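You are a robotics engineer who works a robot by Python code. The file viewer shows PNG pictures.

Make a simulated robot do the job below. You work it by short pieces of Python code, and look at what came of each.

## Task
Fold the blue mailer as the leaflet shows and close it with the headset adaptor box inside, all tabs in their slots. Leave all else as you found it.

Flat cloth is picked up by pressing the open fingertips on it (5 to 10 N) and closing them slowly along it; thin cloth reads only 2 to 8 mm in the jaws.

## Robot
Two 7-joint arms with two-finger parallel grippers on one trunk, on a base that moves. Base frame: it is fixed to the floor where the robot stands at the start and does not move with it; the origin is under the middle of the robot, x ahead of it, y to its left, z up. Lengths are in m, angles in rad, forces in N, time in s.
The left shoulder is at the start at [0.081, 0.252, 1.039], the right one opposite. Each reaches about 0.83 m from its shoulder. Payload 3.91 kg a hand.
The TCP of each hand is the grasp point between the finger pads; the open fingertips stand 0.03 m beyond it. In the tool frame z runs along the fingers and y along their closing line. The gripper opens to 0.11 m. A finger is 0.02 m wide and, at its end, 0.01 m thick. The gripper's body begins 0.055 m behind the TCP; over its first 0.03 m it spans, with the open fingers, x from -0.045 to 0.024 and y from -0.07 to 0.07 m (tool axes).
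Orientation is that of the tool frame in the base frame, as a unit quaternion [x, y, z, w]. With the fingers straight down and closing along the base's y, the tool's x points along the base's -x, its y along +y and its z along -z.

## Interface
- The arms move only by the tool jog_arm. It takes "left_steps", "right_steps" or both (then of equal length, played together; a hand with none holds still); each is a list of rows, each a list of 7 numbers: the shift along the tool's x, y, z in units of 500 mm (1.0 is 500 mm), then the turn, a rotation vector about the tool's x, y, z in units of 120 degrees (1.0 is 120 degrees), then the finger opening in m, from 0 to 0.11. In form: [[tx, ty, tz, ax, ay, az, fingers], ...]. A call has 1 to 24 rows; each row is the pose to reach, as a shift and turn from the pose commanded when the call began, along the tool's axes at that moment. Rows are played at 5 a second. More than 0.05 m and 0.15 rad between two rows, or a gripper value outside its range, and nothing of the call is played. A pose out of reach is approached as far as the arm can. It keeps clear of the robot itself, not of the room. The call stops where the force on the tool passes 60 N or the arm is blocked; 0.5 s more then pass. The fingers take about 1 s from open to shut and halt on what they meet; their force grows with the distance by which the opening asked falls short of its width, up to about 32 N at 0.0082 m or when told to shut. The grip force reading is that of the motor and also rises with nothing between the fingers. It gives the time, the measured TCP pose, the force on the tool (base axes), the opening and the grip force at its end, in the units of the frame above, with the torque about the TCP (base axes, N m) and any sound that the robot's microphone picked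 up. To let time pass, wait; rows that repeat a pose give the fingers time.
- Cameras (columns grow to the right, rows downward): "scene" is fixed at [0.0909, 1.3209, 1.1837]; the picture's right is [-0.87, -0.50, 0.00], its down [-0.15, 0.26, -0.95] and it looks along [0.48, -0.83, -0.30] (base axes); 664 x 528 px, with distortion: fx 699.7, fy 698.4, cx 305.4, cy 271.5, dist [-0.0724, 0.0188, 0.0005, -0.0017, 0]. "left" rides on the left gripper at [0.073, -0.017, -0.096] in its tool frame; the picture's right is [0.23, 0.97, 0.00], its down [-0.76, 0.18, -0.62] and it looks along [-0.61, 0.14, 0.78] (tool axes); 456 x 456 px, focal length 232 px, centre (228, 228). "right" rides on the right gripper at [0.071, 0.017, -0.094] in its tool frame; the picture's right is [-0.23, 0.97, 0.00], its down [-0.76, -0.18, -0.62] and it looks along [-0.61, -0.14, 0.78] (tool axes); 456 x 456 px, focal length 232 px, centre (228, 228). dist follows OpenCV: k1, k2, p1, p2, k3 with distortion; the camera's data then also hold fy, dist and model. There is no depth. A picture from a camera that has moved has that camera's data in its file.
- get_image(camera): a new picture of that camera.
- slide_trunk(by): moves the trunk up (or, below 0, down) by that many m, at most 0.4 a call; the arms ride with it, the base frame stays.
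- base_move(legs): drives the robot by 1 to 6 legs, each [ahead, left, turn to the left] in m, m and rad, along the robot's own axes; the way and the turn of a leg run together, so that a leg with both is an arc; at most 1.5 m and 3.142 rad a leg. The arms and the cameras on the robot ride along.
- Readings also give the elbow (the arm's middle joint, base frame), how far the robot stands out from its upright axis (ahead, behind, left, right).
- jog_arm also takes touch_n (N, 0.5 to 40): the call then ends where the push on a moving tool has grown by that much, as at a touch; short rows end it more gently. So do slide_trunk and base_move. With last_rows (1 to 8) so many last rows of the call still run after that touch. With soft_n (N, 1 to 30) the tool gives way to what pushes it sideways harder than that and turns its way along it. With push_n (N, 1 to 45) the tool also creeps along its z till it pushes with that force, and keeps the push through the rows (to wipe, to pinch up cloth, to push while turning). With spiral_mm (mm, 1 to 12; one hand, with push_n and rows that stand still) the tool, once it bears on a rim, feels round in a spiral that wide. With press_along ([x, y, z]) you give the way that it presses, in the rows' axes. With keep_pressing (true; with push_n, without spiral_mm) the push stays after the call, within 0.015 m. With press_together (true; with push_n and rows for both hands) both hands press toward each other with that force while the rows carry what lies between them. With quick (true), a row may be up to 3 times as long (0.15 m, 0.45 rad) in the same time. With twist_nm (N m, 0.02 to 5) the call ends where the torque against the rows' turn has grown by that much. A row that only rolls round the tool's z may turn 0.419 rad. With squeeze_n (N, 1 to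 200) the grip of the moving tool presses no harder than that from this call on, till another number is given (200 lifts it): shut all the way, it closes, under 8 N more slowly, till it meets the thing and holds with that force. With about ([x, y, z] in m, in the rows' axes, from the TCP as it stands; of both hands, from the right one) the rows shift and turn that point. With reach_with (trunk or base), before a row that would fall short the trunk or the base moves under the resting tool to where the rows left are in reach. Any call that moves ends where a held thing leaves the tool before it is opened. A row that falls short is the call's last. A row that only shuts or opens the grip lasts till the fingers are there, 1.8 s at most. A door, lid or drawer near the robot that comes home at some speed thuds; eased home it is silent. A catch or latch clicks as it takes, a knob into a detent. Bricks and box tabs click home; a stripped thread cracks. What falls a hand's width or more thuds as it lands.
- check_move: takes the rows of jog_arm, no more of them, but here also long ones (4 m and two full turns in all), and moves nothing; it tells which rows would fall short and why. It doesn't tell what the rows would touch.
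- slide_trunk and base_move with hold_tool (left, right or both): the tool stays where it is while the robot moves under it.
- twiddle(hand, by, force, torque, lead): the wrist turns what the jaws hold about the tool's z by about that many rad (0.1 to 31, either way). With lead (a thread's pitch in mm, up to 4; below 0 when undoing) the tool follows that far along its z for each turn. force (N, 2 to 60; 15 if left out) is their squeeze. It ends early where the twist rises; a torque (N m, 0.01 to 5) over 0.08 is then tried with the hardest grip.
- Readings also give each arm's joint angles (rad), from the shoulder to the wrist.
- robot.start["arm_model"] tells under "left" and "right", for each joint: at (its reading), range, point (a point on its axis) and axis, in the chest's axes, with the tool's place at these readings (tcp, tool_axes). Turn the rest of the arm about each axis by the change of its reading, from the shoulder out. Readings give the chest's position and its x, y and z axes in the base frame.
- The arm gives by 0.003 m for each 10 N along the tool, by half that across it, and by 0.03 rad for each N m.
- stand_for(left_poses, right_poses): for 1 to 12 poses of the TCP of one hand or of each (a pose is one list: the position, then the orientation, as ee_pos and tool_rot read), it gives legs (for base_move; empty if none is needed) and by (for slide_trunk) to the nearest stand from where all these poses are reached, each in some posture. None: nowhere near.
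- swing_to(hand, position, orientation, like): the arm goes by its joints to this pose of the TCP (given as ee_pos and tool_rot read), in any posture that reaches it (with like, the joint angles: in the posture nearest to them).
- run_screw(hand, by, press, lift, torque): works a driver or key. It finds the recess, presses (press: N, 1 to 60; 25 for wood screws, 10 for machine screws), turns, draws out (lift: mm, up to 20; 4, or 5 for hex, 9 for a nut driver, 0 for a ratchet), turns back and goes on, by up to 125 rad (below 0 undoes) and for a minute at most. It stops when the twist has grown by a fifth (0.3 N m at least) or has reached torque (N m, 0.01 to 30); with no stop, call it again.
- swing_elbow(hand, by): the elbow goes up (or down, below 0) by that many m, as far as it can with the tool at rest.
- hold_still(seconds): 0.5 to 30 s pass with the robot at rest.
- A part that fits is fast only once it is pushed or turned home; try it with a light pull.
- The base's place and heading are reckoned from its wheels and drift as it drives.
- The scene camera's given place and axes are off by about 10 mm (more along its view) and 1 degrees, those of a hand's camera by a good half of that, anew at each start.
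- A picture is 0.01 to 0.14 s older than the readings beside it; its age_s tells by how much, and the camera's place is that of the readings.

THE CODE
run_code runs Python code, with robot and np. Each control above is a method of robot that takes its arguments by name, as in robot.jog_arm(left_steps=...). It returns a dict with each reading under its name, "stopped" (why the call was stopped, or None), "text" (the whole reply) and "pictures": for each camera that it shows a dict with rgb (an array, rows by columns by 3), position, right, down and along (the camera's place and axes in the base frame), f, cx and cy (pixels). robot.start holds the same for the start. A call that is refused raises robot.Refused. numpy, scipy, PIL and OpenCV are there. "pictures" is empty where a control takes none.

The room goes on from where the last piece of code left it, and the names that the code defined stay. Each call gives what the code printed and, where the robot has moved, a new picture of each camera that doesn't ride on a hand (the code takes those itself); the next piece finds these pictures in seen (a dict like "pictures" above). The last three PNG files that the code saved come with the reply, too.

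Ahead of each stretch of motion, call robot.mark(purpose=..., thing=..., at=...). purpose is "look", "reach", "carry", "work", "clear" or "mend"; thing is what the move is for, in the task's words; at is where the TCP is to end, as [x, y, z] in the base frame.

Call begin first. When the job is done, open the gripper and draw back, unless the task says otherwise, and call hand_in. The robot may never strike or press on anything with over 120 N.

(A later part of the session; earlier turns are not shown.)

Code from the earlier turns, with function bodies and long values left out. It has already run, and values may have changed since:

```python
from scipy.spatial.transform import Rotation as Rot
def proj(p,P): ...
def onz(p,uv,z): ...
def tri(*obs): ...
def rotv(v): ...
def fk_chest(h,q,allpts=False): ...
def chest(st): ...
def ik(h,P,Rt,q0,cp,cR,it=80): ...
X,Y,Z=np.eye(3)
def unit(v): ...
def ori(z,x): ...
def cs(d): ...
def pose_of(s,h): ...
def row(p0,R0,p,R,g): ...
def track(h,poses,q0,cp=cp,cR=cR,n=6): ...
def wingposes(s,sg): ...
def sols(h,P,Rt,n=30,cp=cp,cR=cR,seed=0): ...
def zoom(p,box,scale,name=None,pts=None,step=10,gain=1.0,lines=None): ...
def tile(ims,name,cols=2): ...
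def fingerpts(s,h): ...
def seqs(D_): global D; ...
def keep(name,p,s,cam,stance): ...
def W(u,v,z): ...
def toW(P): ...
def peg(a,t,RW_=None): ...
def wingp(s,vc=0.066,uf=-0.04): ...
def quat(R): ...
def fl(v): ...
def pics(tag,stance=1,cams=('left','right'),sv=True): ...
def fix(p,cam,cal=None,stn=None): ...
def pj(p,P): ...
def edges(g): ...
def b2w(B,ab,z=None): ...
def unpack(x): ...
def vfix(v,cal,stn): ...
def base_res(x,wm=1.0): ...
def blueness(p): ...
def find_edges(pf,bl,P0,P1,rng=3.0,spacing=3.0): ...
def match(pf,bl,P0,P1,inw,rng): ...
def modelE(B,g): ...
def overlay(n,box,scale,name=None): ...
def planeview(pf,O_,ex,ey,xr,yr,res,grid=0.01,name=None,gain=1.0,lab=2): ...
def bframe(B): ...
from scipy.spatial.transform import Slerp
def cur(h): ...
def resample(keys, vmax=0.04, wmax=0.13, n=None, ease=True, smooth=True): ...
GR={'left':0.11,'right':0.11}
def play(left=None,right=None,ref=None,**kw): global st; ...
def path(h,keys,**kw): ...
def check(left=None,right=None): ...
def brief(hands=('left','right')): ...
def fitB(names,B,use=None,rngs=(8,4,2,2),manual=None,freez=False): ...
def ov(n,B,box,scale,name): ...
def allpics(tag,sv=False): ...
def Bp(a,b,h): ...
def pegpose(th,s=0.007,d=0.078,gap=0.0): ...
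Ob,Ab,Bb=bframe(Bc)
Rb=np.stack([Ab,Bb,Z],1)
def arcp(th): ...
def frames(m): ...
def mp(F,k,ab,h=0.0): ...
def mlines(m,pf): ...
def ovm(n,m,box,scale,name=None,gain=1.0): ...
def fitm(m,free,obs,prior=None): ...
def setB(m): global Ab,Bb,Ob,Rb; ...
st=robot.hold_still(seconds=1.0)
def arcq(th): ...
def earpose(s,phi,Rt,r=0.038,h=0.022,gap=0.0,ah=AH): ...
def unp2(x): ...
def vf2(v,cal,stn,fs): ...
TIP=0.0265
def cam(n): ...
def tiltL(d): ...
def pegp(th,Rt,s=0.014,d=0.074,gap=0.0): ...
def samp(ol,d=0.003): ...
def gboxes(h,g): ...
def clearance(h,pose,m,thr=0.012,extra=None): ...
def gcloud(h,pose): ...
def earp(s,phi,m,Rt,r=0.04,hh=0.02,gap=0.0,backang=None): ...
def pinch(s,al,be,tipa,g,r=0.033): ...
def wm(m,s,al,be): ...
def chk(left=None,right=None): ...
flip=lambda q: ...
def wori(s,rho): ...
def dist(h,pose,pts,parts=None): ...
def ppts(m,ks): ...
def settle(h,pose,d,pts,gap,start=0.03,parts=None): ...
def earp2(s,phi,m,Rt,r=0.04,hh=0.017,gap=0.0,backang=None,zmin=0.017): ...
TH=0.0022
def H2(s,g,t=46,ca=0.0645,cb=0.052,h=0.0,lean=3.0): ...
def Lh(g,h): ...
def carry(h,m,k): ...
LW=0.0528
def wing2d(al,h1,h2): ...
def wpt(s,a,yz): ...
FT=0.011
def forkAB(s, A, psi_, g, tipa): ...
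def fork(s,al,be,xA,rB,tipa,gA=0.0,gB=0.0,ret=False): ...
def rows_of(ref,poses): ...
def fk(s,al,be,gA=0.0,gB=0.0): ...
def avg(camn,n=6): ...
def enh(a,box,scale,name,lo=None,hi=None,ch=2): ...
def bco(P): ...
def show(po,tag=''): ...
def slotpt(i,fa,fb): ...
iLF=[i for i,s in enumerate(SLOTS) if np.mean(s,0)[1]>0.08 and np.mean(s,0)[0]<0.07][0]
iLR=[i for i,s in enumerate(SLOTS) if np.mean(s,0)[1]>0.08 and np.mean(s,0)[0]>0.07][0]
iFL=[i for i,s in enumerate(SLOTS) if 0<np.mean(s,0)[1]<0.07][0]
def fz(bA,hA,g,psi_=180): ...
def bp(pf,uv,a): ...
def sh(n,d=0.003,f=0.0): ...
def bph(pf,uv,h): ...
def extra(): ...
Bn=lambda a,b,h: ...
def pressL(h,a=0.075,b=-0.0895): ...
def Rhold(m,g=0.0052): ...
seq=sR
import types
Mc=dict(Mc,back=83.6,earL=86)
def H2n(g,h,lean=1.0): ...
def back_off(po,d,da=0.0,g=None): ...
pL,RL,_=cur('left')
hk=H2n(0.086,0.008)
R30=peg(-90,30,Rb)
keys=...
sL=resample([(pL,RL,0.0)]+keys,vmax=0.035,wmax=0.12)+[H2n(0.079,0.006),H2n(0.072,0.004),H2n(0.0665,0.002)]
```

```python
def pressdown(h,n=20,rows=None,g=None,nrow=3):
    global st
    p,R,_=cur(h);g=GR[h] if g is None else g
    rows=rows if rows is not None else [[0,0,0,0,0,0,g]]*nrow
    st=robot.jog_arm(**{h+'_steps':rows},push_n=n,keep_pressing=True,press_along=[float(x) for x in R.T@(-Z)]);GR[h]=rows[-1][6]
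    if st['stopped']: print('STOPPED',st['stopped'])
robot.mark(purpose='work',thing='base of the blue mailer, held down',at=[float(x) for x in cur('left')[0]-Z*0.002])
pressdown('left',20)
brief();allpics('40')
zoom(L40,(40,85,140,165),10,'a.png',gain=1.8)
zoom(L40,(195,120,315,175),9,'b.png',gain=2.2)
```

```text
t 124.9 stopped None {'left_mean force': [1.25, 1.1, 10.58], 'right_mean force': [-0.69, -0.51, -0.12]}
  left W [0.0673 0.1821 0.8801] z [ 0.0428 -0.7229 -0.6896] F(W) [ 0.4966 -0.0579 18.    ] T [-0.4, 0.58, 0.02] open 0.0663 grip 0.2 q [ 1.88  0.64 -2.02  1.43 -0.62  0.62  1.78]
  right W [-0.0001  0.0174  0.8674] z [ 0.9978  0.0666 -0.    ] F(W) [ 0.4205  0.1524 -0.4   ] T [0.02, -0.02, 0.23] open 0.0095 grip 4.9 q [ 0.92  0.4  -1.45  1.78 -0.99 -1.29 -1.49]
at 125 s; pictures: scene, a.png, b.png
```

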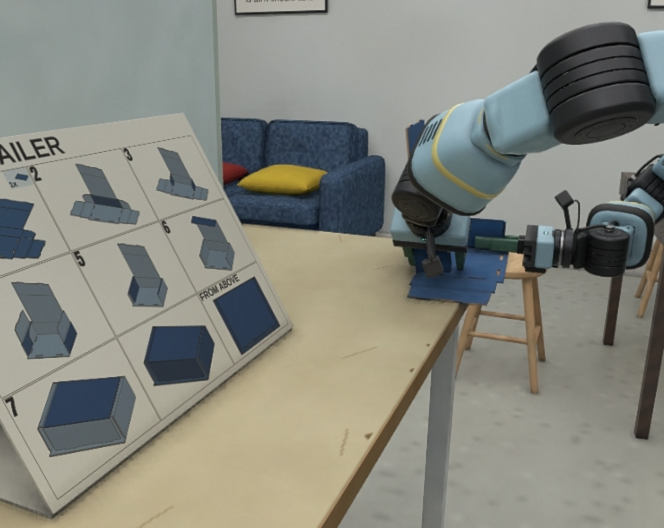

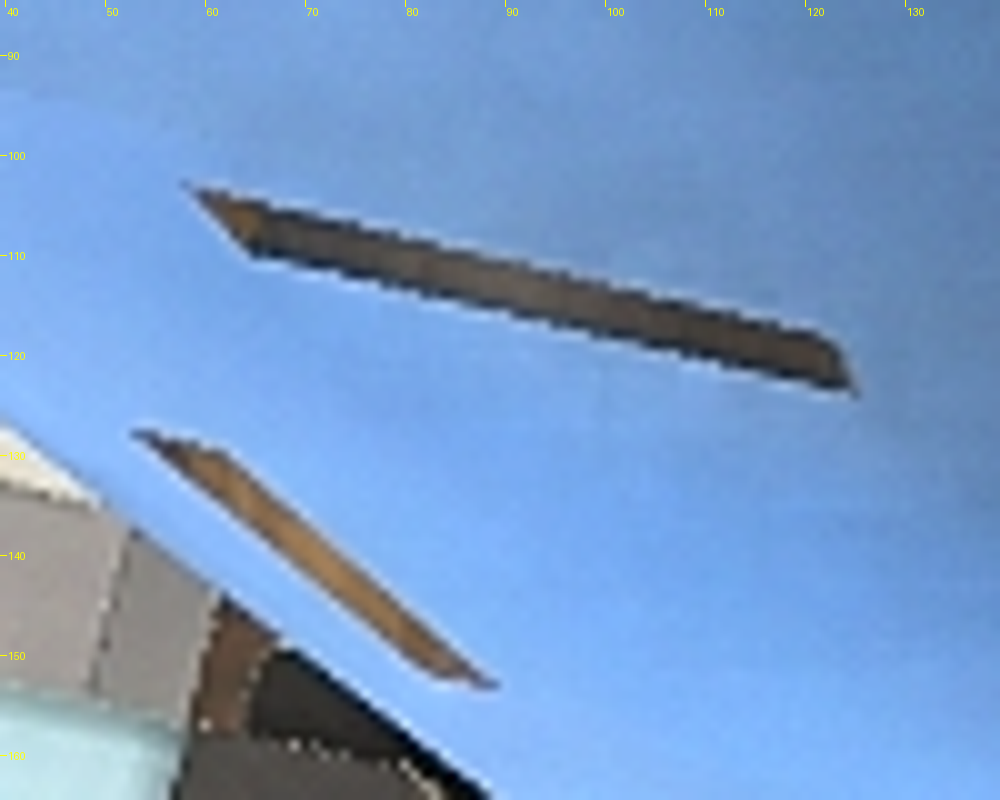

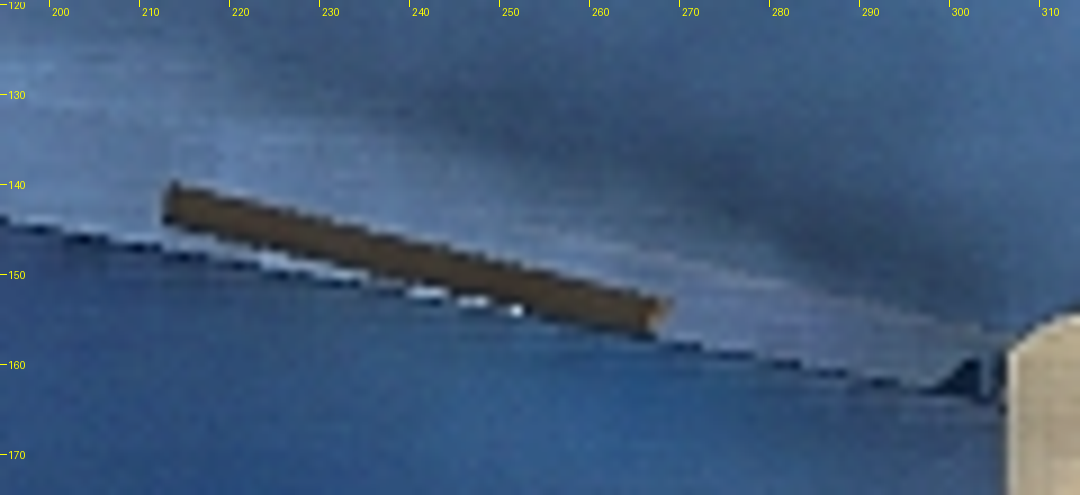

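```python
def slotobs(n,px):
    pts=[slotpt(iLF,0,1),slotpt(iLF,0,0),slotpt(iLF,1,1),slotpt(iLF,1,0),slotpt(iLR,0,1),slotpt(iLR,0,0),slotpt(iLR,1,1),slotpt(iFL,0,1),slotpt(iFL,1,1),slotpt(iFL,1,0),slotpt(iFL,0,0)]
    return [(n,'base',p,uv) for p,uv in zip(pts,px) if uv is not None]
Mc=fitm(Mc,['u','v','yaw'],slotobs('L40',[(57.7,103),(64.7,110),(122.5,118),(125.7,124),(213.5,139.7),(212.3,144.3),(269.5,152.7),(52,127.5),(62,129.6),(90,153.3),(82,152.2)]));setB(Mc)
show(cur('left'),'L');show(cur('right'),'R')
g0=GR['left'];dg=0.0052
rows=[[0,-dg/2/0.5,0,0,0,0,g0-dg]]*4
robot.mark(purpose='work',thing='back wall of the blue mailer, drawn upright',at=[float(x) for x in cur('left')[0]-Ab*dg/2])
pressdown('left',20,rows=rows)
brief();allpics('41');show(cur('left'),'L')
ovm('L41',dict(Mc,back=89),(0,40,456,300),2.4,'b.png',gain=1.8)
ovm('S41',dict(Mc,back=89),(380,110,520,310),5,'c.png',gain=1.6)
ovm('R41',dict(Mc,back=89),(40,0,300,290),3.5,'a.png',gain=1.6)
```

```text
{'u': -0.0345, 'v': 0.1065, 'yaw': 0.0772} res [ 1.2 -0.3  0.6 -0.6 -0.1 -0.1  0.2 -0.3 -0.8 -0.2 -0.3 -0.2 -1.7  0.   0.5 -1.1  0.4 -0.9  0.2 -0.4  0.4 -1. ]
L abh [0.1074 0.0675 0.0248] y [ 1.    -0.019  0.001] g 0.0663 padA [0.1405 0.0669 0.0248] padB [0.0742 0.0682 0.0248]
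R abh [ 0.0275 -0.0915  0.0121] y [-0.011 -1.     0.016] g 0.0095 padA [ 0.0274 -0.0962  0.0122] padB [ 0.0275 -0.0867  0.012 ]
t 125.9 stopped None {'left_mean force': [5.94, 1.35, 19.22], 'right_mean force': [-0.79, -0.72, 0.95]}
  left W [0.0676 0.1826 0.8801] z [ 0.0471 -0.7231 -0.6891] F(W) [ 5.9694  1.1166 20.2   ] T [-0.36, 0.64, -0.05] open 0.0622 grip 2.3 q [ 1.88  0.65 -2.02  1.44 -0.62  0.62  1.78]
  right W [-0.0002  0.0175  0.8674] z [ 0.9976  0.0695 -0.0014] F(W) [-0.8641 -0.5034  0.7   ] T [0.04, 0.0, 0.24] open 0.0097 grip 5.6 q [ 0.93  0.4  -1.45  1.79 -1.   -1.29 -1.49]
L abh [0.1077 0.068  0.0248] y [ 1.    -0.014  0.002] g 0.0622 padA [0.1388 0.0676 0.0249] padB [0.0766 0.0684 0.0247]
at 126 s; pictures: scene, b.png, c.png, a.png
```

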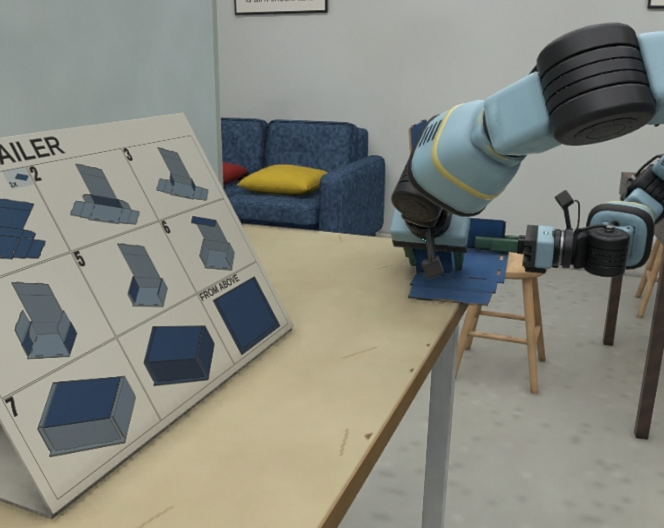

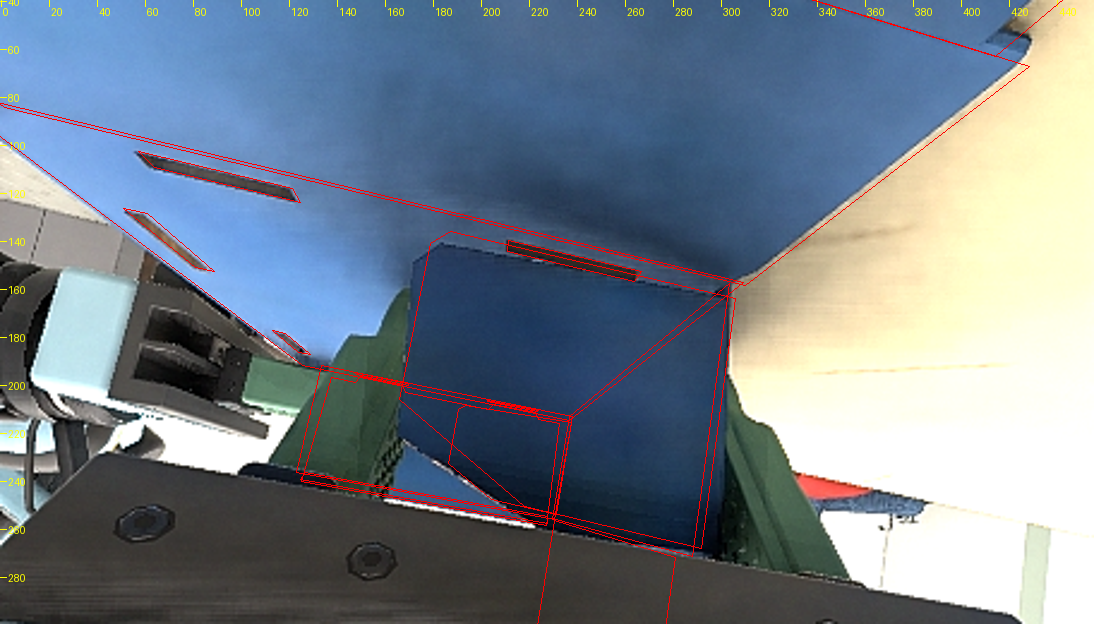

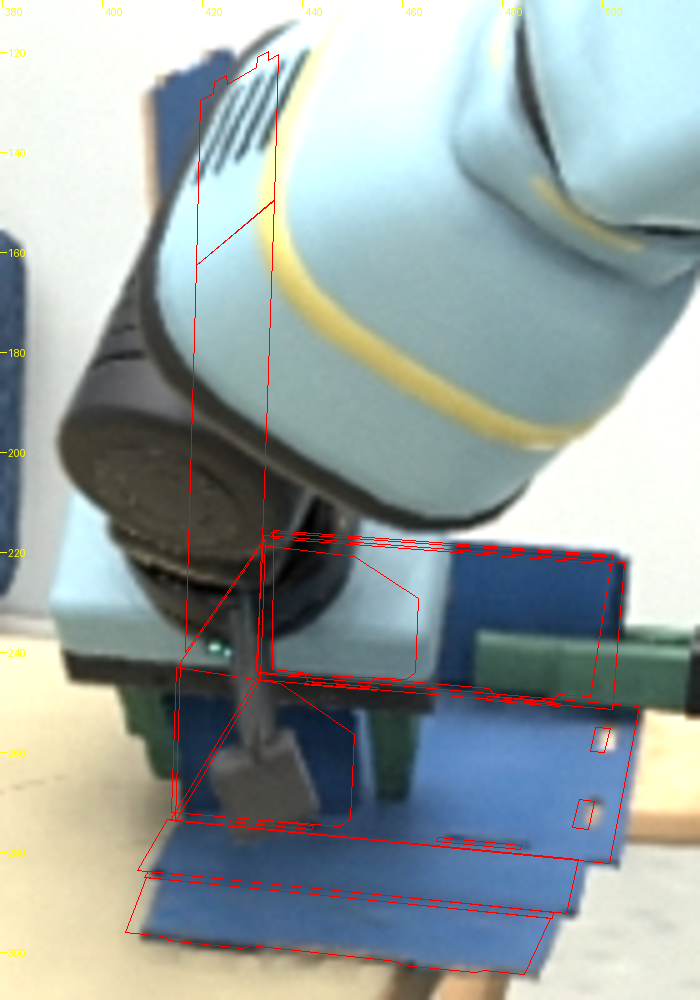

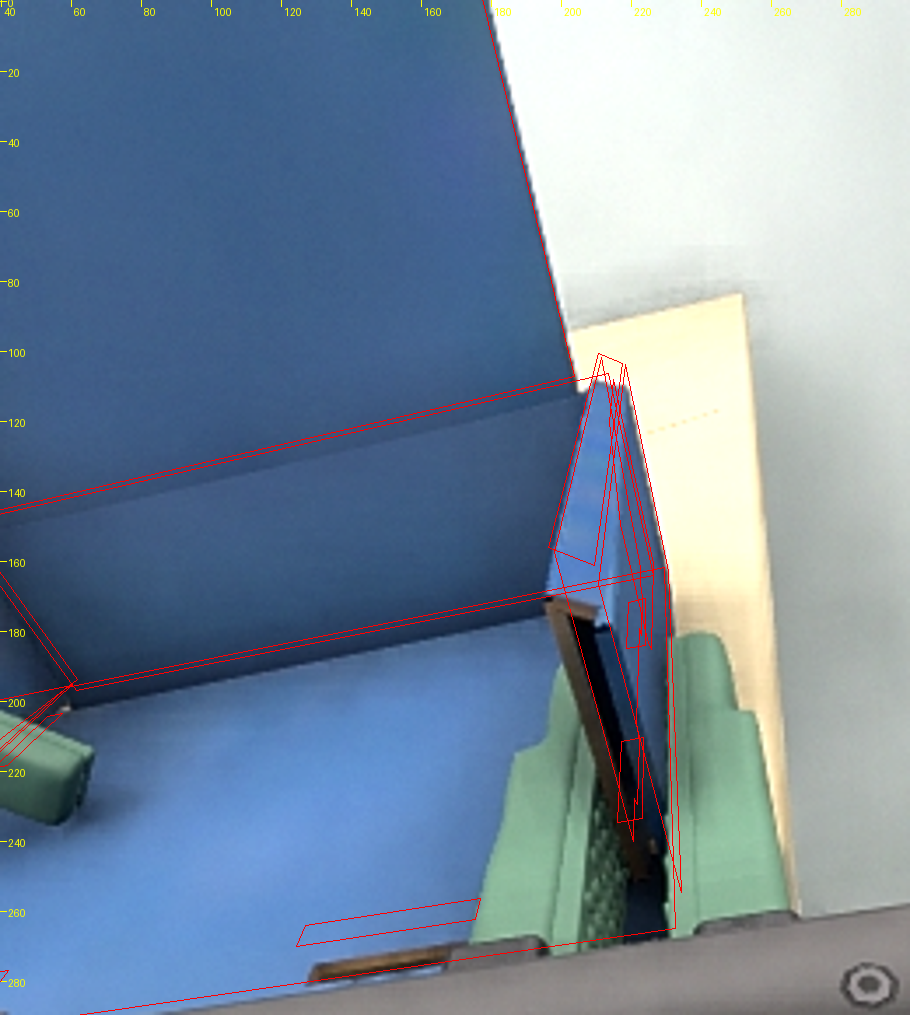

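```python
LS2=0.0065
def outline(h1,al=90):
    pts=[np.array(cs(al))*r+np.array(cs(al-90))*TH/2 for r in np.linspace(0,LW,60)]
    p1=LW*np.array(cs(al));p2=p1+LS2*np.array(cs(al+h1))
    for t in np.linspace(0,1,10):
        for th in range(0,360,20): pts.append(p1+(p2-p1)*t+TH/2*np.array(cs(th)))
    return np.array(pts)
def rollp(s,phi,yB,zB,h1=56,press=0.0,dy=0.0007,ta=0.055,gmin=None):
    n=np.array(cs(phi));t=np.array([n[1],-n[0]]);cB=np.array([yB,zB])-0.0097*t
    O_=outline(h1)-cB;ok=np.abs(O_@t)<=0.0097
    g=float((O_[ok]@n).max());A=cB+g*n+np.array([dy,-press])
    return forkAB(s,A,180+phi,g,ta)
c0=seq[-1]
plan=[(3,-0.0115,0.007),(9,-0.012,0.011),(16,-0.0125,0.015),(23,-0.0125,0.018),(30,-0.0125,0.019)]
sq=[rollp(-1,*x) for x in plan]
for p_ in sq: show(p_);print(clearance('right',p_,dict(Mc,flapR=118),0.004))
for x in[(38,-0.0125,0.019),(46,-0.0125,0.019),(54,-0.012,0.019),(62,-0.012,0.019),(70,-0.0115,0.019),(78,-0.011,0.019)]: p_=rollp(-1,*x);show(p_);print(clearance('right',p_,dict(Mc,flapR=118),0.004))
print(chk(right=sq+[p_]))
```

```text
abh [ 0.0285 -0.0892  0.0159] y [ 0.    -0.999  0.052] g 0.0136 padA [ 0.0285 -0.096   0.0163] padB [ 0.0285 -0.0824  0.0156]
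fing-/flapR:-0.5 tip-/flapR:-0.2 fing+/wallR:0.6 tip+/wallR:0.8 fing-/base:3.9
 abh [ 0.0285 -0.0889  0.0208] y [-0.    -0.988  0.156] g 0.0163 padA [ 0.0285 -0.0969  0.022 ] padB [ 0.0285 -0.0809  0.0195]
fing-/flapR:0.2 fing+/wallR:0.5 tip-/flapR:0.5 tip+/wallR:0.7
 abh [ 0.0285 -0.0886  0.0259] y [-0.    -0.961  0.276] g 0.0195 padA [ 0.0285 -0.098   0.0286] padB [ 0.0285 -0.0792  0.0232]
fing+/wallR:0.2 tip+/wallR:0.8 fing-/flapR:0.9 tip-/flapR:1.3
 abh [ 0.0285 -0.0887  0.0303] y [ 0.    -0.921  0.391] g 0.023 padA [ 0.0285 -0.0993  0.0348] padB [ 0.0285 -0.0781  0.0258]
fing+/wallR:0.2 tip+/wallR:0.9 fing-/flapR:1.1 tip-/flapR:1.6
 abh [ 0.0285 -0.0887  0.033 ] y [ 0.    -0.866  0.5  ] g 0.0269 padA [ 0.0285 -0.1003  0.0397] padB [ 0.0285 -0.0771  0.0263]
fing+/wallR:0.1 tip+/wallR:0.6 fing-/flapR:1.1 fing+/spineR:1.6 tip-/flapR:1.9 tip+/spineR:2.6
 abh [ 0.0285 -0.0884  0.0353] y [-0.    -0.788  0.616] g 0.0318 padA [ 0.0285 -0.101   0.0451] padB [ 0.0285 -0.0759  0.0255]
fing+/spineR:0.6 fing+/wallR:0.6 tip+/spineR:0.6 tip+/wallR:0.6 fing-/flapR:1.0 tip-/flapR:1.9
 abh [ 0.0285 -0.0868  0.0369] y [-0.    -0.695  0.719] g 0.0341 padA [ 0.0285 -0.0986  0.0492] padB [ 0.0285 -0.0749  0.0246]
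fing+/spineR:0.5 fing+/wallR:0.5 tip+/spineR:0.5 tip+/wallR:0.5 fing-/flapR:0.8 fing+/flapR:1.5 tip+/flapR:1.8 tip-/flapR:1.8
 abh [ 0.0285 -0.085   0.038 ] y [ 0.    -0.588  0.809] g 0.0355 padA [ 0.0285 -0.0954  0.0523] padB [ 0.0285 -0.0746  0.0236]
fing-/flapR:0.2 fing+/spineR:0.4 fing+/wallR:0.4 tip+/spineR:0.4 tip+/wallR:0.4 fing+/flapR:0.6 tip+/flapR:0.6 tip-/flapR:1.4
 abh [ 0.0285 -0.0826  0.0389] y [ 0.    -0.469  0.883] g 0.0373 padA [ 0.0285 -0.0913  0.0553] padB [ 0.0285 -0.0738  0.0225]
fing-/flapR:0.1 fing+/flapR:0.4 fing+/spineR:0.4 tip+/flapR:0.4 tip+/spineR:0.4 fing+/wallR:1.0 tip+/wallR:1.0 tip-/flapR:1.4
 abh [ 0.0285 -0.0803  0.0392] y [-0.    -0.342  0.94 ] g 0.0384 padA [ 0.0285 -0.0869  0.0573] padB [ 0.0285 -0.0738  0.0212]
fing-/flapR:-0.4 fing+/flapR:0.3 fing+/spineR:0.3 tip+/flapR:0.3 tip+/spineR:0.3 tip-/flapR:0.8 fing+/wallR:1.8 tip+/wallR:1.8
 abh [ 0.0285 -0.078   0.0389] y [ 0.    -0.208  0.978] g 0.0389 padA [ 0.0285 -0.082   0.0579] padB [ 0.0285 -0.0739  0.0199]
fing-/flapR:-0.9 tip-/flapR:0.2 fing+/flapR:0.3 fing+/spineR:0.3 tip+/flapR:0.3 tip+/spineR:0.3 fing+/wallR:3.0 tip+/wallR:3.5 fing-/base:3.9
every row is in reach
at 126 s; pictures: scene
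```

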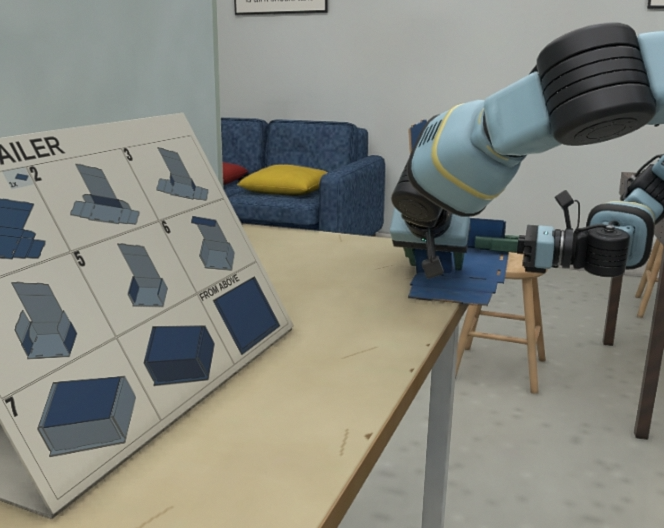

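```python
robot.mark(purpose='mend',thing='right roll-over of the blue mailer, outer finger rolled up toward the spine',at=[float(x) for x in sq[-1][0]])
play(right=sq,ref={'right':c0});seq=sq
brief();extra();allpics('42');show(cur('right'),'meas');show(sq[-1],'cmd');show(cur('left'),'L')
ovm('S42',dict(Mc,back=89),(380,110,520,310),5,'c.png',gain=1.6)
zoom(R42,(100,60,330,290),4.4,'a.png',gain=1.7)
```

```text
t 127.9 stopped None {}
  left W [0.0651 0.1803 0.8805] z [ 0.0407 -0.725  -0.6875] F(W) [ 0.4832  1.5545 20.6   ] T [-0.41, 0.61, -0.02] open 0.0612 grip 0.1 q [ 1.86  0.65 -2.02  1.43 -0.62  0.62  1.77]
  right W [-0.0002  0.0197  0.8875] z [ 0.9965  0.0832 -0.0003] F(W) [ 0.3394 -0.5429 -2.9   ] T [0.05, 0.02, 0.07] open 0.0274 grip 2.2 q [ 1.02  0.42 -1.53  1.84 -0.92 -1.35 -2.  ]
[]
meas abh [ 0.0275 -0.0892  0.0322] y [ 0.005 -0.868  0.497] g 0.0274 padA [ 0.0276 -0.1011  0.039 ] padB [ 0.0274 -0.0773  0.0254]
cmd abh [ 0.0285 -0.0887  0.033 ] y [ 0.    -0.866  0.5  ] g 0.0269 padA [ 0.0285 -0.1003  0.0397] padB [ 0.0285 -0.0771  0.0263]
L abh [0.105  0.0659 0.0252] y [ 1.    -0.019 -0.003] g 0.0612 padA [0.1356 0.0653 0.0251] padB [0.0744 0.0664 0.0253]
at 128 s; pictures: scene, c.png, a.png
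```

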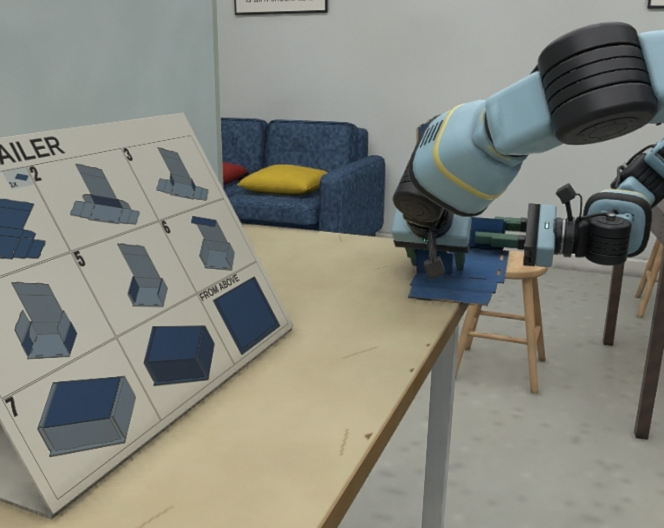

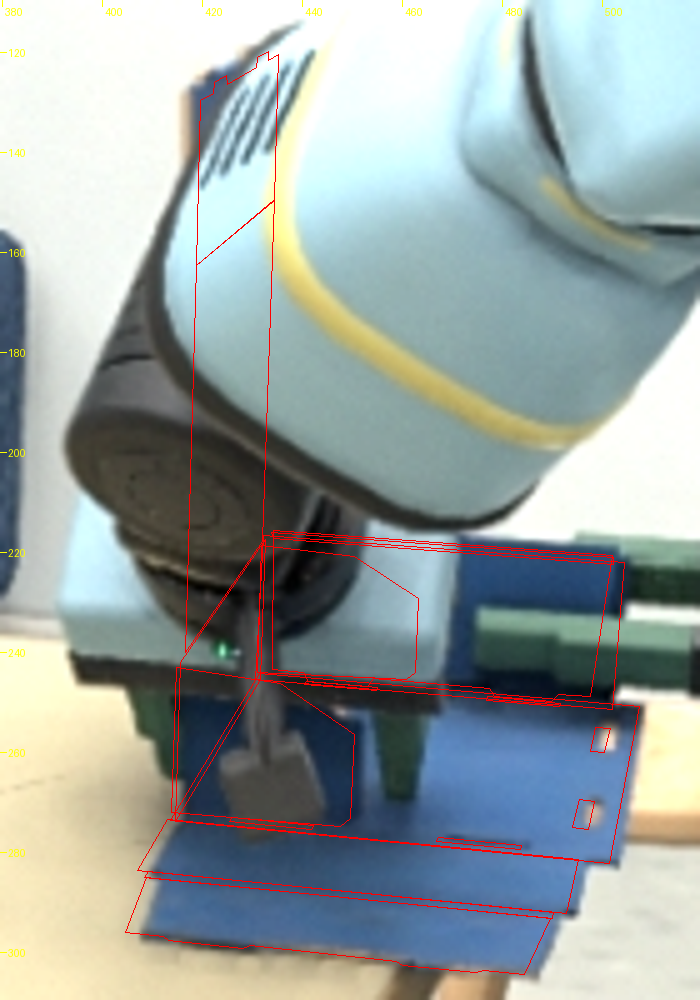

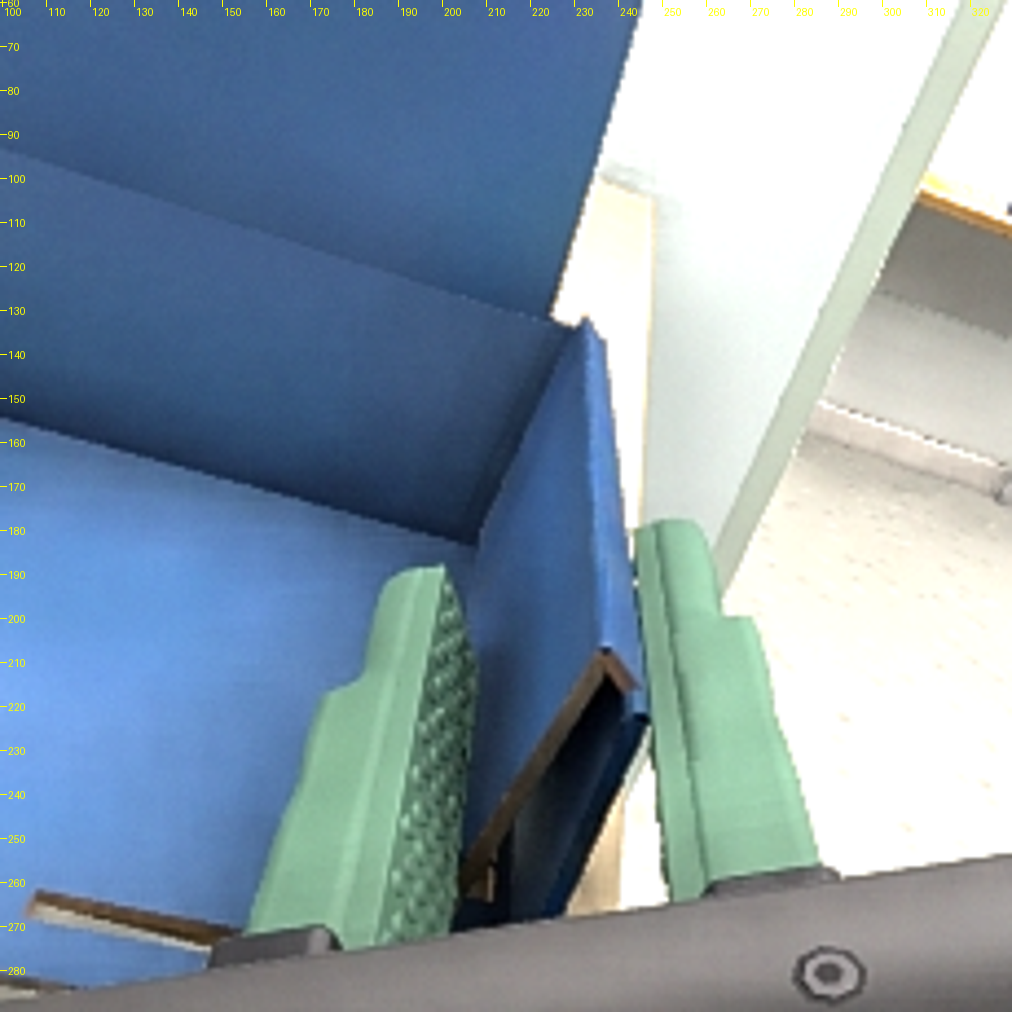

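```python
def pitched(po,deg):
    p,R,g=po;tip=p+R[:,2]*TIP;Q=rotv(Bb*np.radians(deg));return (tip+Q@(p-tip),Q@R,g)
c0=seq[-1]
plan=[(38,-0.0125,0.0195,56,0.0,0.5),(45,-0.0125,0.020,56,0.0,1),(52,-0.012,0.021,56,0.0005,1.5),(59,-0.012,0.022,56,0.001,2),(66,-0.0118,0.0225,56,0.002,2.5),(73,-0.0115,0.0225,56,0.004,3)]
sq=[pitched(rollp(-1,*x[:5]),x[5]) for x in plan]
print(Rb.T@sq[-1][1][:,2])
robot.mark(purpose='work',thing='right roll-over spine of the blue mailer',at=[float(x) for x in sq[-1][0]])
play(right=sq,ref={'right':c0});seq=sq
brief();extra();allpics('43');show(cur('right'),'meas');show(sq[-1],'cmd')
zoom(S43,(440,195,530,275),10,'c.png',gain=1.6)
zoom(R43,(120,120,300,300),5.6,'a.png',gain=1.9)
```

```text
[ 0.9986  0.     -0.0523]
t 130.0 stopped None {}
  left W [0.065  0.1802 0.8806] z [ 0.0419 -0.7259 -0.6865] F(W) [ 1.9451  0.2767 19.1   ] T [-0.34, 0.59, 0.02] open 0.0612 grip 0.0 q [ 1.86  0.64 -2.02  1.43 -0.62  0.62  1.77]
  right W [-0.0006  0.0322  0.8962] z [ 0.9956  0.0805 -0.0484] F(W) [-1.7252  1.6105  4.8   ] T [0.01, -0.17, -0.03] open 0.0359 grip 2.2 q [ 1.16  0.39 -1.66  1.87 -0.77 -1.47 -2.72]
[]
meas abh [ 0.0281 -0.0767  0.0409] y [ 0.047 -0.296  0.954] g 0.0359 padA [ 0.029 -0.082  0.058] padB [ 0.0273 -0.0714  0.0238]
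cmd abh [ 0.0285 -0.0788  0.0385] y [ 0.05  -0.292  0.955] g 0.0353 padA [ 0.0294 -0.084   0.0554] padB [ 0.0277 -0.0736  0.0216]
at 130 s; pictures: scene, c.png, a.png
```

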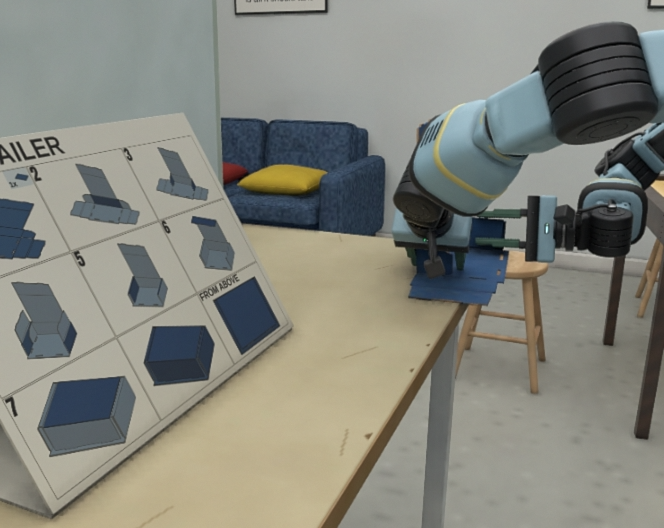

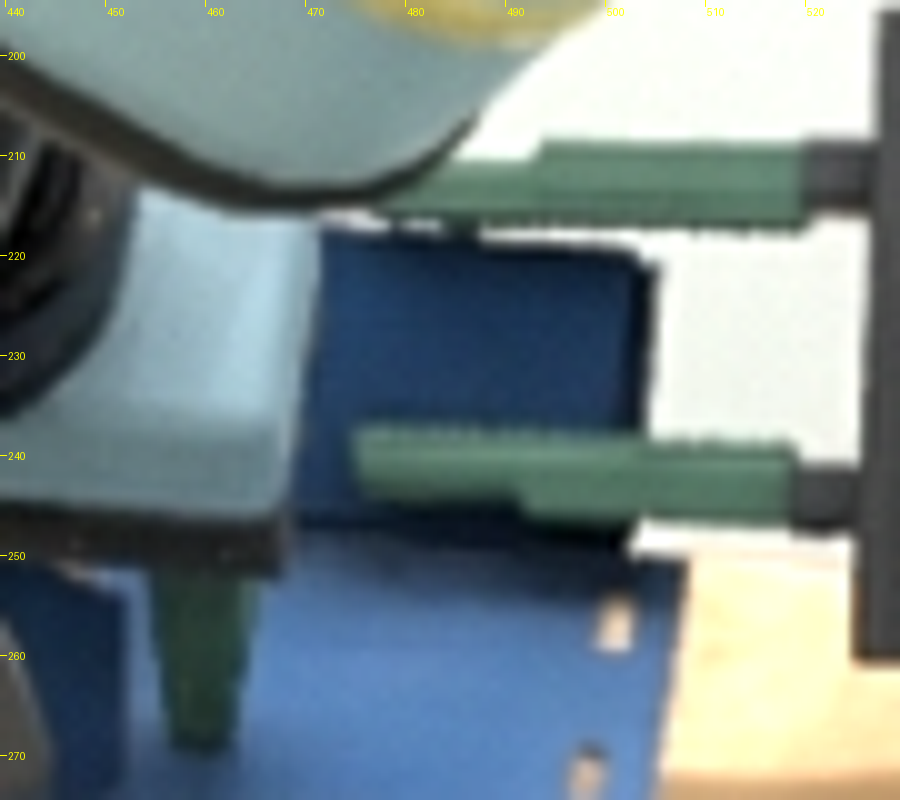

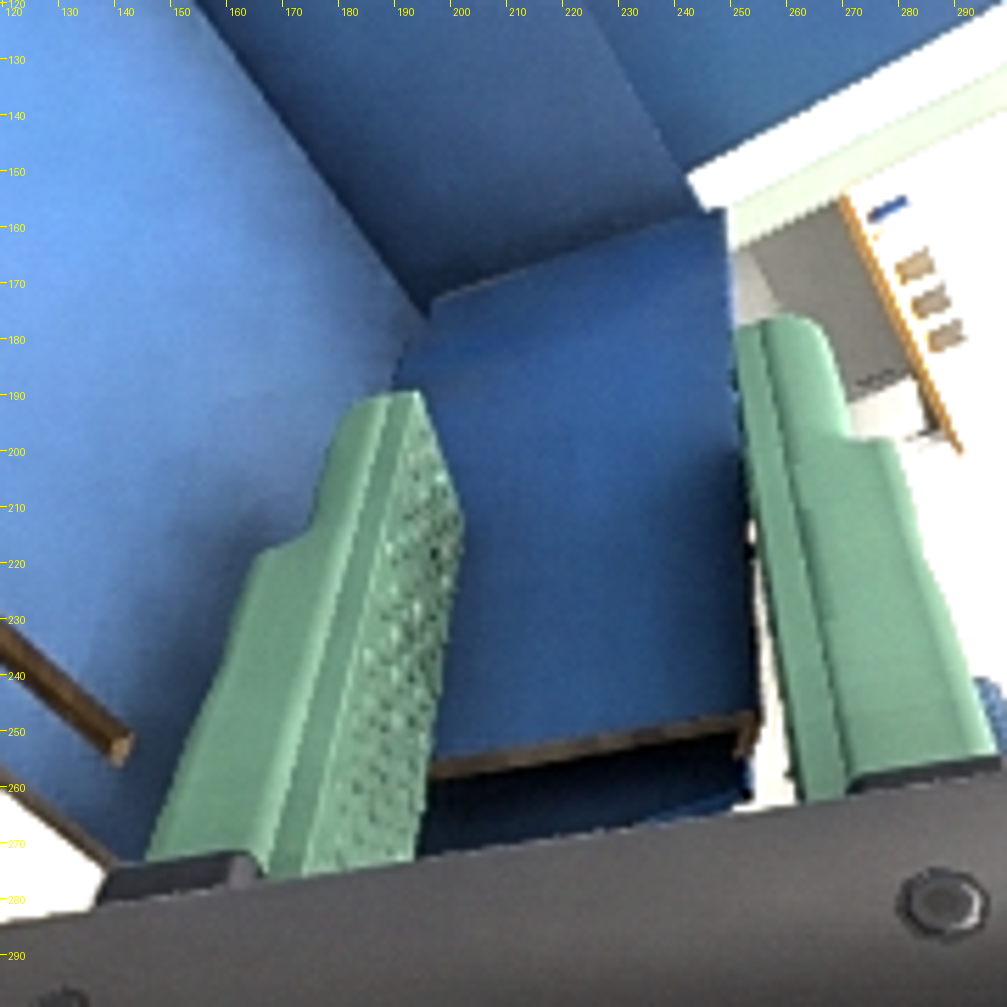

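```python
c0=seq[-1]
plan=[(74.5,-0.0105,0.0225,56,0.0058,3),(76.5,-0.0095,0.0225,56,0.007,3),(78.5,-0.0085,0.0225,56,0.0078,3),(80.5,-0.0075,0.0225,56,0.0085,3),(82,-0.007,0.0225,56,0.0095,3),(82.5,-0.007,0.0225,56,0.011,3),(83,-0.007,0.0225,56,0.0125,3),(83,-0.007,0.0225,56,0.0135,3)]
sq=[pitched(rollp(-1,*x[:5]),x[5]) for x in plan]
gk=GR['right']
sq=[(p+R[:,1]*(g-gk)/2,R,gk) for p,R,g in sq]
for p_ in sq[::2]: show(p_)
robot.mark(purpose='work',thing='right roll-over tabs, pressed into their slots',at=[float(x) for x in sq[4][0]])
play(right=sq,ref={'right':c0});seq=sq
brief();extra();allpics('44');show(cur('right'),'meas');show(sq[-1],'cmd')
zoom(S44,(440,195,530,275),10,'c.png',gain=1.6)
zoom(R44,(120,120,300,300),5.6,'a.png',gain=1.9)
```

```text
abh [ 0.0285 -0.0792  0.0364] y [ 0.05  -0.267  0.962] g 0.0353 padA [ 0.0294 -0.0839  0.0534] padB [ 0.0276 -0.0745  0.0194]
 abh [ 0.0285 -0.0798  0.0339] y [ 0.051 -0.199  0.979] g 0.0353 padA [ 0.0294 -0.0834  0.0512] padB [ 0.0276 -0.0763  0.0166]
 abh [ 0.0285 -0.0802  0.0317] y [ 0.052 -0.139  0.989] g 0.0353 padA [ 0.0294 -0.0827  0.0492] padB [ 0.0276 -0.0777  0.0143]
 abh [ 0.0285 -0.0799  0.0287] y [ 0.052 -0.122  0.991] g 0.0353 padA [ 0.0294 -0.082   0.0462] padB [ 0.0276 -0.0777  0.0111]
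t 131.8 stopped None {'heard': 'click, click'}
  left W [0.063  0.1817 0.8793] z [ 0.0419 -0.7259 -0.6865] F(W) [ 1.9403 -0.6288 18.3   ] T [-0.4, 0.57, -0.03] open 0.0613 grip 0.4 q [ 1.86  0.64 -2.02  1.43 -0.62  0.62  1.77]
  right W [-0.0012  0.0301  0.8905] z [ 0.9964  0.0793 -0.0294] F(W) [-2.8708  2.1467 14.3   ] T [-0.05, -0.46, -0.04] open 0.0374 grip 6.6 q [ 1.18  0.38 -1.71  1.84 -0.78 -1.49 -2.85]
['heard: click, click']
meas abh [ 0.0273 -0.0787  0.0352] y [ 0.029 -0.12   0.992] g 0.0374 padA [ 0.0279 -0.0809  0.0538] padB [ 0.0268 -0.0764  0.0166]
cmd abh [ 0.0285 -0.0799  0.0277] y [ 0.052 -0.122  0.991] g 0.0353 padA [ 0.0294 -0.082   0.0452] padB [ 0.0276 -0.0777  0.0101]
at 132 s; pictures: scene, c.png, a.png
```

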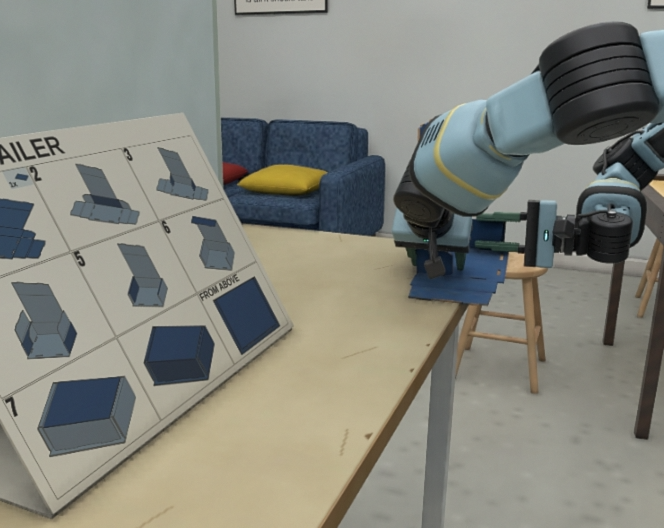

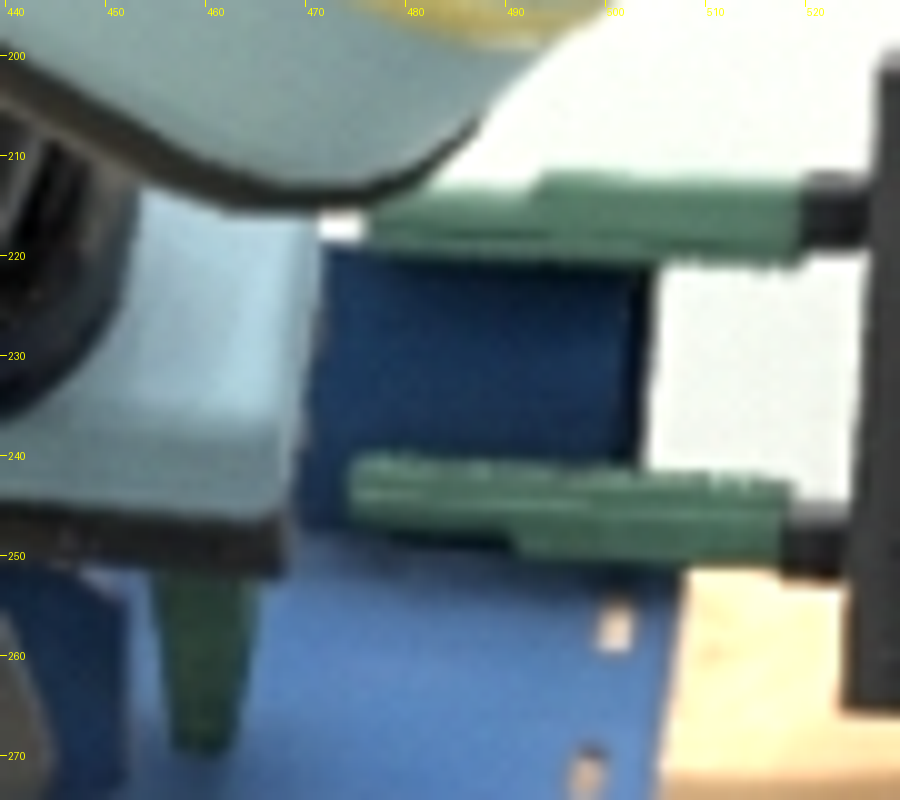

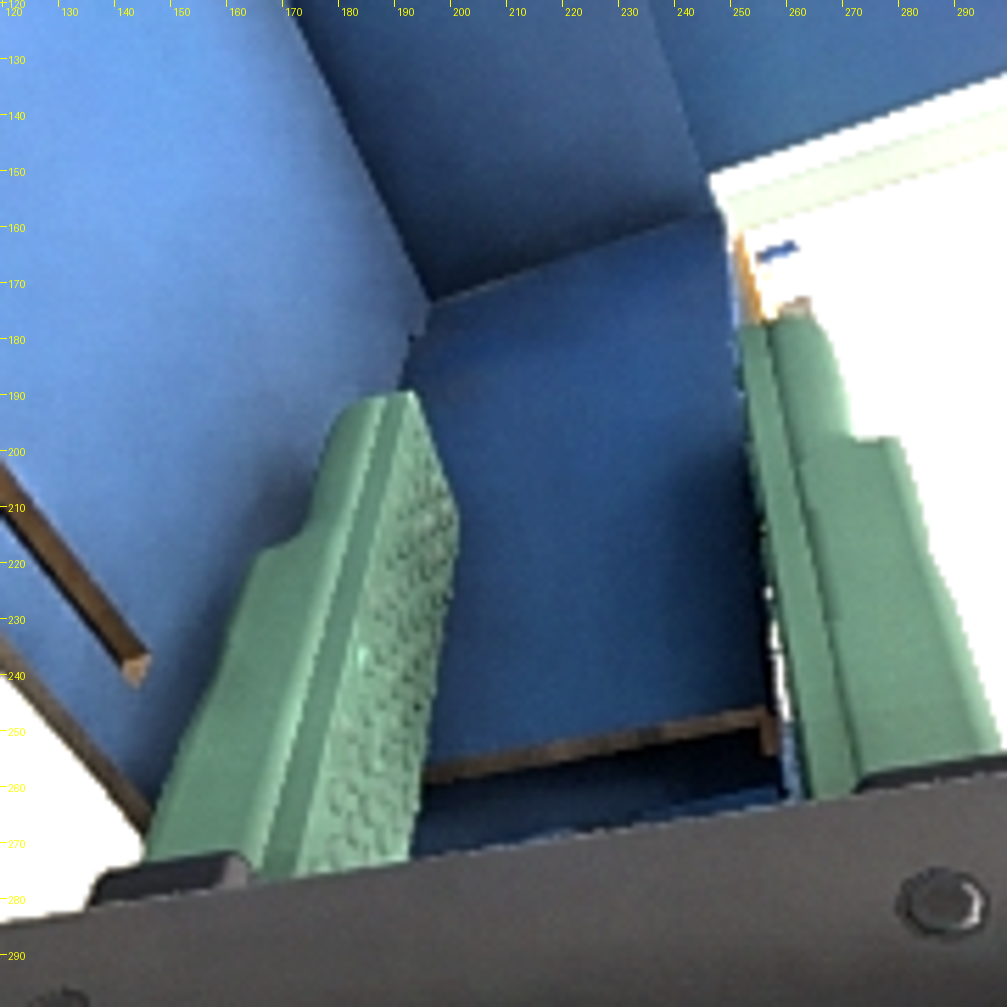

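```python
Mc=dict(Mc,wallR=90,spineR=88,flapR=91,back=88.2)
cp,cR=chest(st)
tipL=0.038
def wing2(al,h1,h2):
    d=lambda a:np.array(cs(a));p1=LW*d(al);p2=p1+LS2*d(al+h1);return p1,p2,d(al),d(al+h1+h2)
def pinch2(s,al,h1,h2,g,ta=None,r=0.033):
    p1,p2,dw,df=wing2(al,h1,h2);return (wpt(s,(tipL if ta is None else ta)-TIP,p2+r*df),wori(s,al+h1+h2),g)
def fork2(s,al,h1,h2,xA,rB,ta=None,gA=0.0,gB=0.0,ret=False):
    p1,p2,dw,df=wing2(al,h1,h2);nw=np.array([dw[1],-dw[0]]);nf=np.array([df[1],-df[0]])
    cA=xA*dw;cB=p2+rB*df;A=cA+0.006*nw;B=cB+0.006*nf
    for i in range(30):
        e=unit(B-A);t=np.array([-e[1],e[0]])
        A=cA+nw*(TH/2+gA+0.01*abs(t@nw)+max(0,e@nw)*FT);B=cB+nf*(TH/2+gB+0.01*abs(t@nf)+max(0,-e@nf)*FT)
    ps=np.degrees(np.arctan2(e[1],e[0]));ps=ps+360 if ps<-90 else ps;g=float(np.linalg.norm(B-A))
    return (A,ps,g) if ret else forkAB(s,A,ps,g,tipL if ta is None else ta)
pre=pinch2(1,0,0,0,0.03,ta=-0.02)
P=[('pre',)+pre[:2],('pinch',)+pinch2(1,0,0,0,0)[:2],('w45',)+pinch2(1,45,0,0,0)[:2],('w88',)+pinch2(1,88,0,0,0)[:2],('h1',)+pinch2(1,40,112,-4,0)[:2],('rest',)+pinch2(1,42,55,0,0)[:2],('fork0',)+fork2(1,42,55,0,0.032,0.036)[:2],('fork1',)+fork2(1,87,88,10,0.032,0.036)[:2],('fork2',)+fork2(1,90,88,92,0.026,0.027)[:2],('roll',)+rollp(1,83,-0.007,0.0225)[:2]]
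for q,el in sols('left',pre[0],pre[1],n=25,cp=cp,cR=cR): print(np.round(q,2),np.round(el,2))
print('branch neg');q0,e,el=ik('left',pre[0],pre[1],[0.56,0.65,-1.06,1.91,-1.15,-1.11,0.17],cp,cR);track('left',P,q0,cp=cp,cR=cR)
pL,RL,gL=cur('left');up=(pL+Z*0.02-RL[:,2]*0.08-Ab*0.02,RL)
print('cartesian');track('left',[('up',)+up,('mid',Bp(-0.03,0.2,0.1),Slerp([0,1],Rot.from_matrix([RL,pre[1]]))(0.6).as_matrix())]+P,st['left_joint angles'],cp=cp,cR=cR,n=10)
for x in[(42,55,0),(60,70,0),(87,88,10)]: print(fork2(1,*x,0.032,0.036,ret=True))
```

```text
[-0.22 -0.25  0.02  2.1  -0.88  0.08 -0.89] [-0.21  0.28  0.9 ]
[-0.18  0.09 -0.21  2.1  -1.67 -0.32  0.07] [-0.22  0.39  0.89]
[ 0.08  0.61 -0.69  2.1  -1.39 -0.93  0.12] [-0.14  0.55  0.91]
[-0.22 -0.19 -0.02  2.1   0.12  0.05 -1.86] [-0.22  0.3   0.9 ]
[ 0.54  0.85 -1.28  2.1   1.92  1.36 -2.9 ] [-0.04  0.62  0.95]
[-0.22 -0.25  0.02  2.1   2.26 -0.08  2.26] [-0.21  0.28  0.9 ]
branch neg
pre      [ 0.13  0.66 -0.77  2.1  -1.36 -1.    0.13] err 0.000 elbow [-0.13  0.56  0.92]
pinch    [ 0.24  0.6  -0.69  2.   -1.27 -0.89  0.09] err 0.000 elbow [-0.1   0.55  0.9 ]
w45      [ 0.33  0.59 -0.74  2.18 -1.07 -1.   -0.96] err 0.000 elbow [-0.07  0.55  0.9 ]
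w88      [ 0.47  0.46 -0.89  2.18 -1.05 -1.15 -1.85] err 0.000 elbow [-0.03  0.51  0.89]
h1       [ 0.78  0.62 -1.3   2.08 -1.01 -1.41 -2.59] err 0.000 elbow [0.04 0.56 0.93]
rest     [ 0.56  0.64 -1.02  2.17 -1.02 -1.23 -1.83] err 0.000 elbow [-0.02  0.56  0.92]
fork0    [ 0.23  0.38 -0.63  2.1  -1.18 -0.84 -0.02] err 0.000 elbow [-0.1   0.49  0.87]
fork1    [ 0.4   0.36 -0.86  2.02 -1.2  -1.04 -1.26] err 0.000 elbow [-0.05  0.48  0.87]
fork2    [ 0.41  0.42 -0.89  1.98 -1.22 -1.05 -1.69] err 0.000 elbow [-0.05  0.5   0.88]
roll     [ 1.03  0.57 -1.57  1.97 -0.89 -1.55 -2.89] err 0.000 elbow [0.1  0.55 0.96]
cartesian
up       [ 1.65  0.91 -1.48  1.63 -1.07  0.92  2.1 ] err 0.000 elbow [0.12 0.65 1.13]
mid      [ 0.13  0.3   0.03  2.49 -2.77  1.25  1.96] err 0.032 elbow [-0.12  0.48  0.87]
pre      [-0.21 -0.04 -0.12  2.1  -1.84 -0.18  0.18] err 0.027 elbow [-0.22  0.35  0.89]
pinch    [ 0.11  0.42 -0.47  2.   -1.33 -0.67  0.  ] err 0.000 elbow [-0.13  0.5   0.88]
w45      [ 0.25  0.52 -0.64  2.18 -1.08 -0.91 -1.02] err 0.000 elbow [-0.09  0.53  0.89]
w88      [ 0.45  0.44 -0.86  2.18 -1.05 -1.12 -1.87] err 0.000 elbow [-0.03  0.51  0.88]
h1       [ 0.82  0.63 -1.34  2.08 -0.99 -1.44 -2.58] err 0.000 elbow [0.04 0.57 0.94]
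rest     [ 0.54  0.62 -0.99  2.17 -1.03 -1.21 -1.84] err 0.000 elbow [-0.02  0.56  0.91]
fork0    [ 0.21  0.36 -0.6   2.1  -1.19 -0.81 -0.04] err 0.000 elbow [-0.1   0.48  0.87]
fork1    [ 0.39  0.35 -0.85  2.02 -1.2  -1.03 -1.27] err 0.000 elbow [-0.05  0.48  0.87]
fork2    [ 0.4   0.41 -0.88  1.98 -1.22 -1.04 -1.69] err 0.000 elbow [-0.05  0.5   0.88]
roll     [ 1.1   0.57 -1.65  1.97 -0.86 -1.6  -2.85] err 0.000 elbow [0.11 0.56 0.97]
(array([0.03  , 0.0145]), np.float64(77.27389109053911), 0.06588538389080402)
(array([0.0231, 0.0236]), np.float64(104.85735523904165), 0.063306992068289)
(array([0.0073, 0.0317]), np.float64(149.83165805302633), 0.055191925806374394)
at 132 s; pictures: none, as the robot has not moved
```

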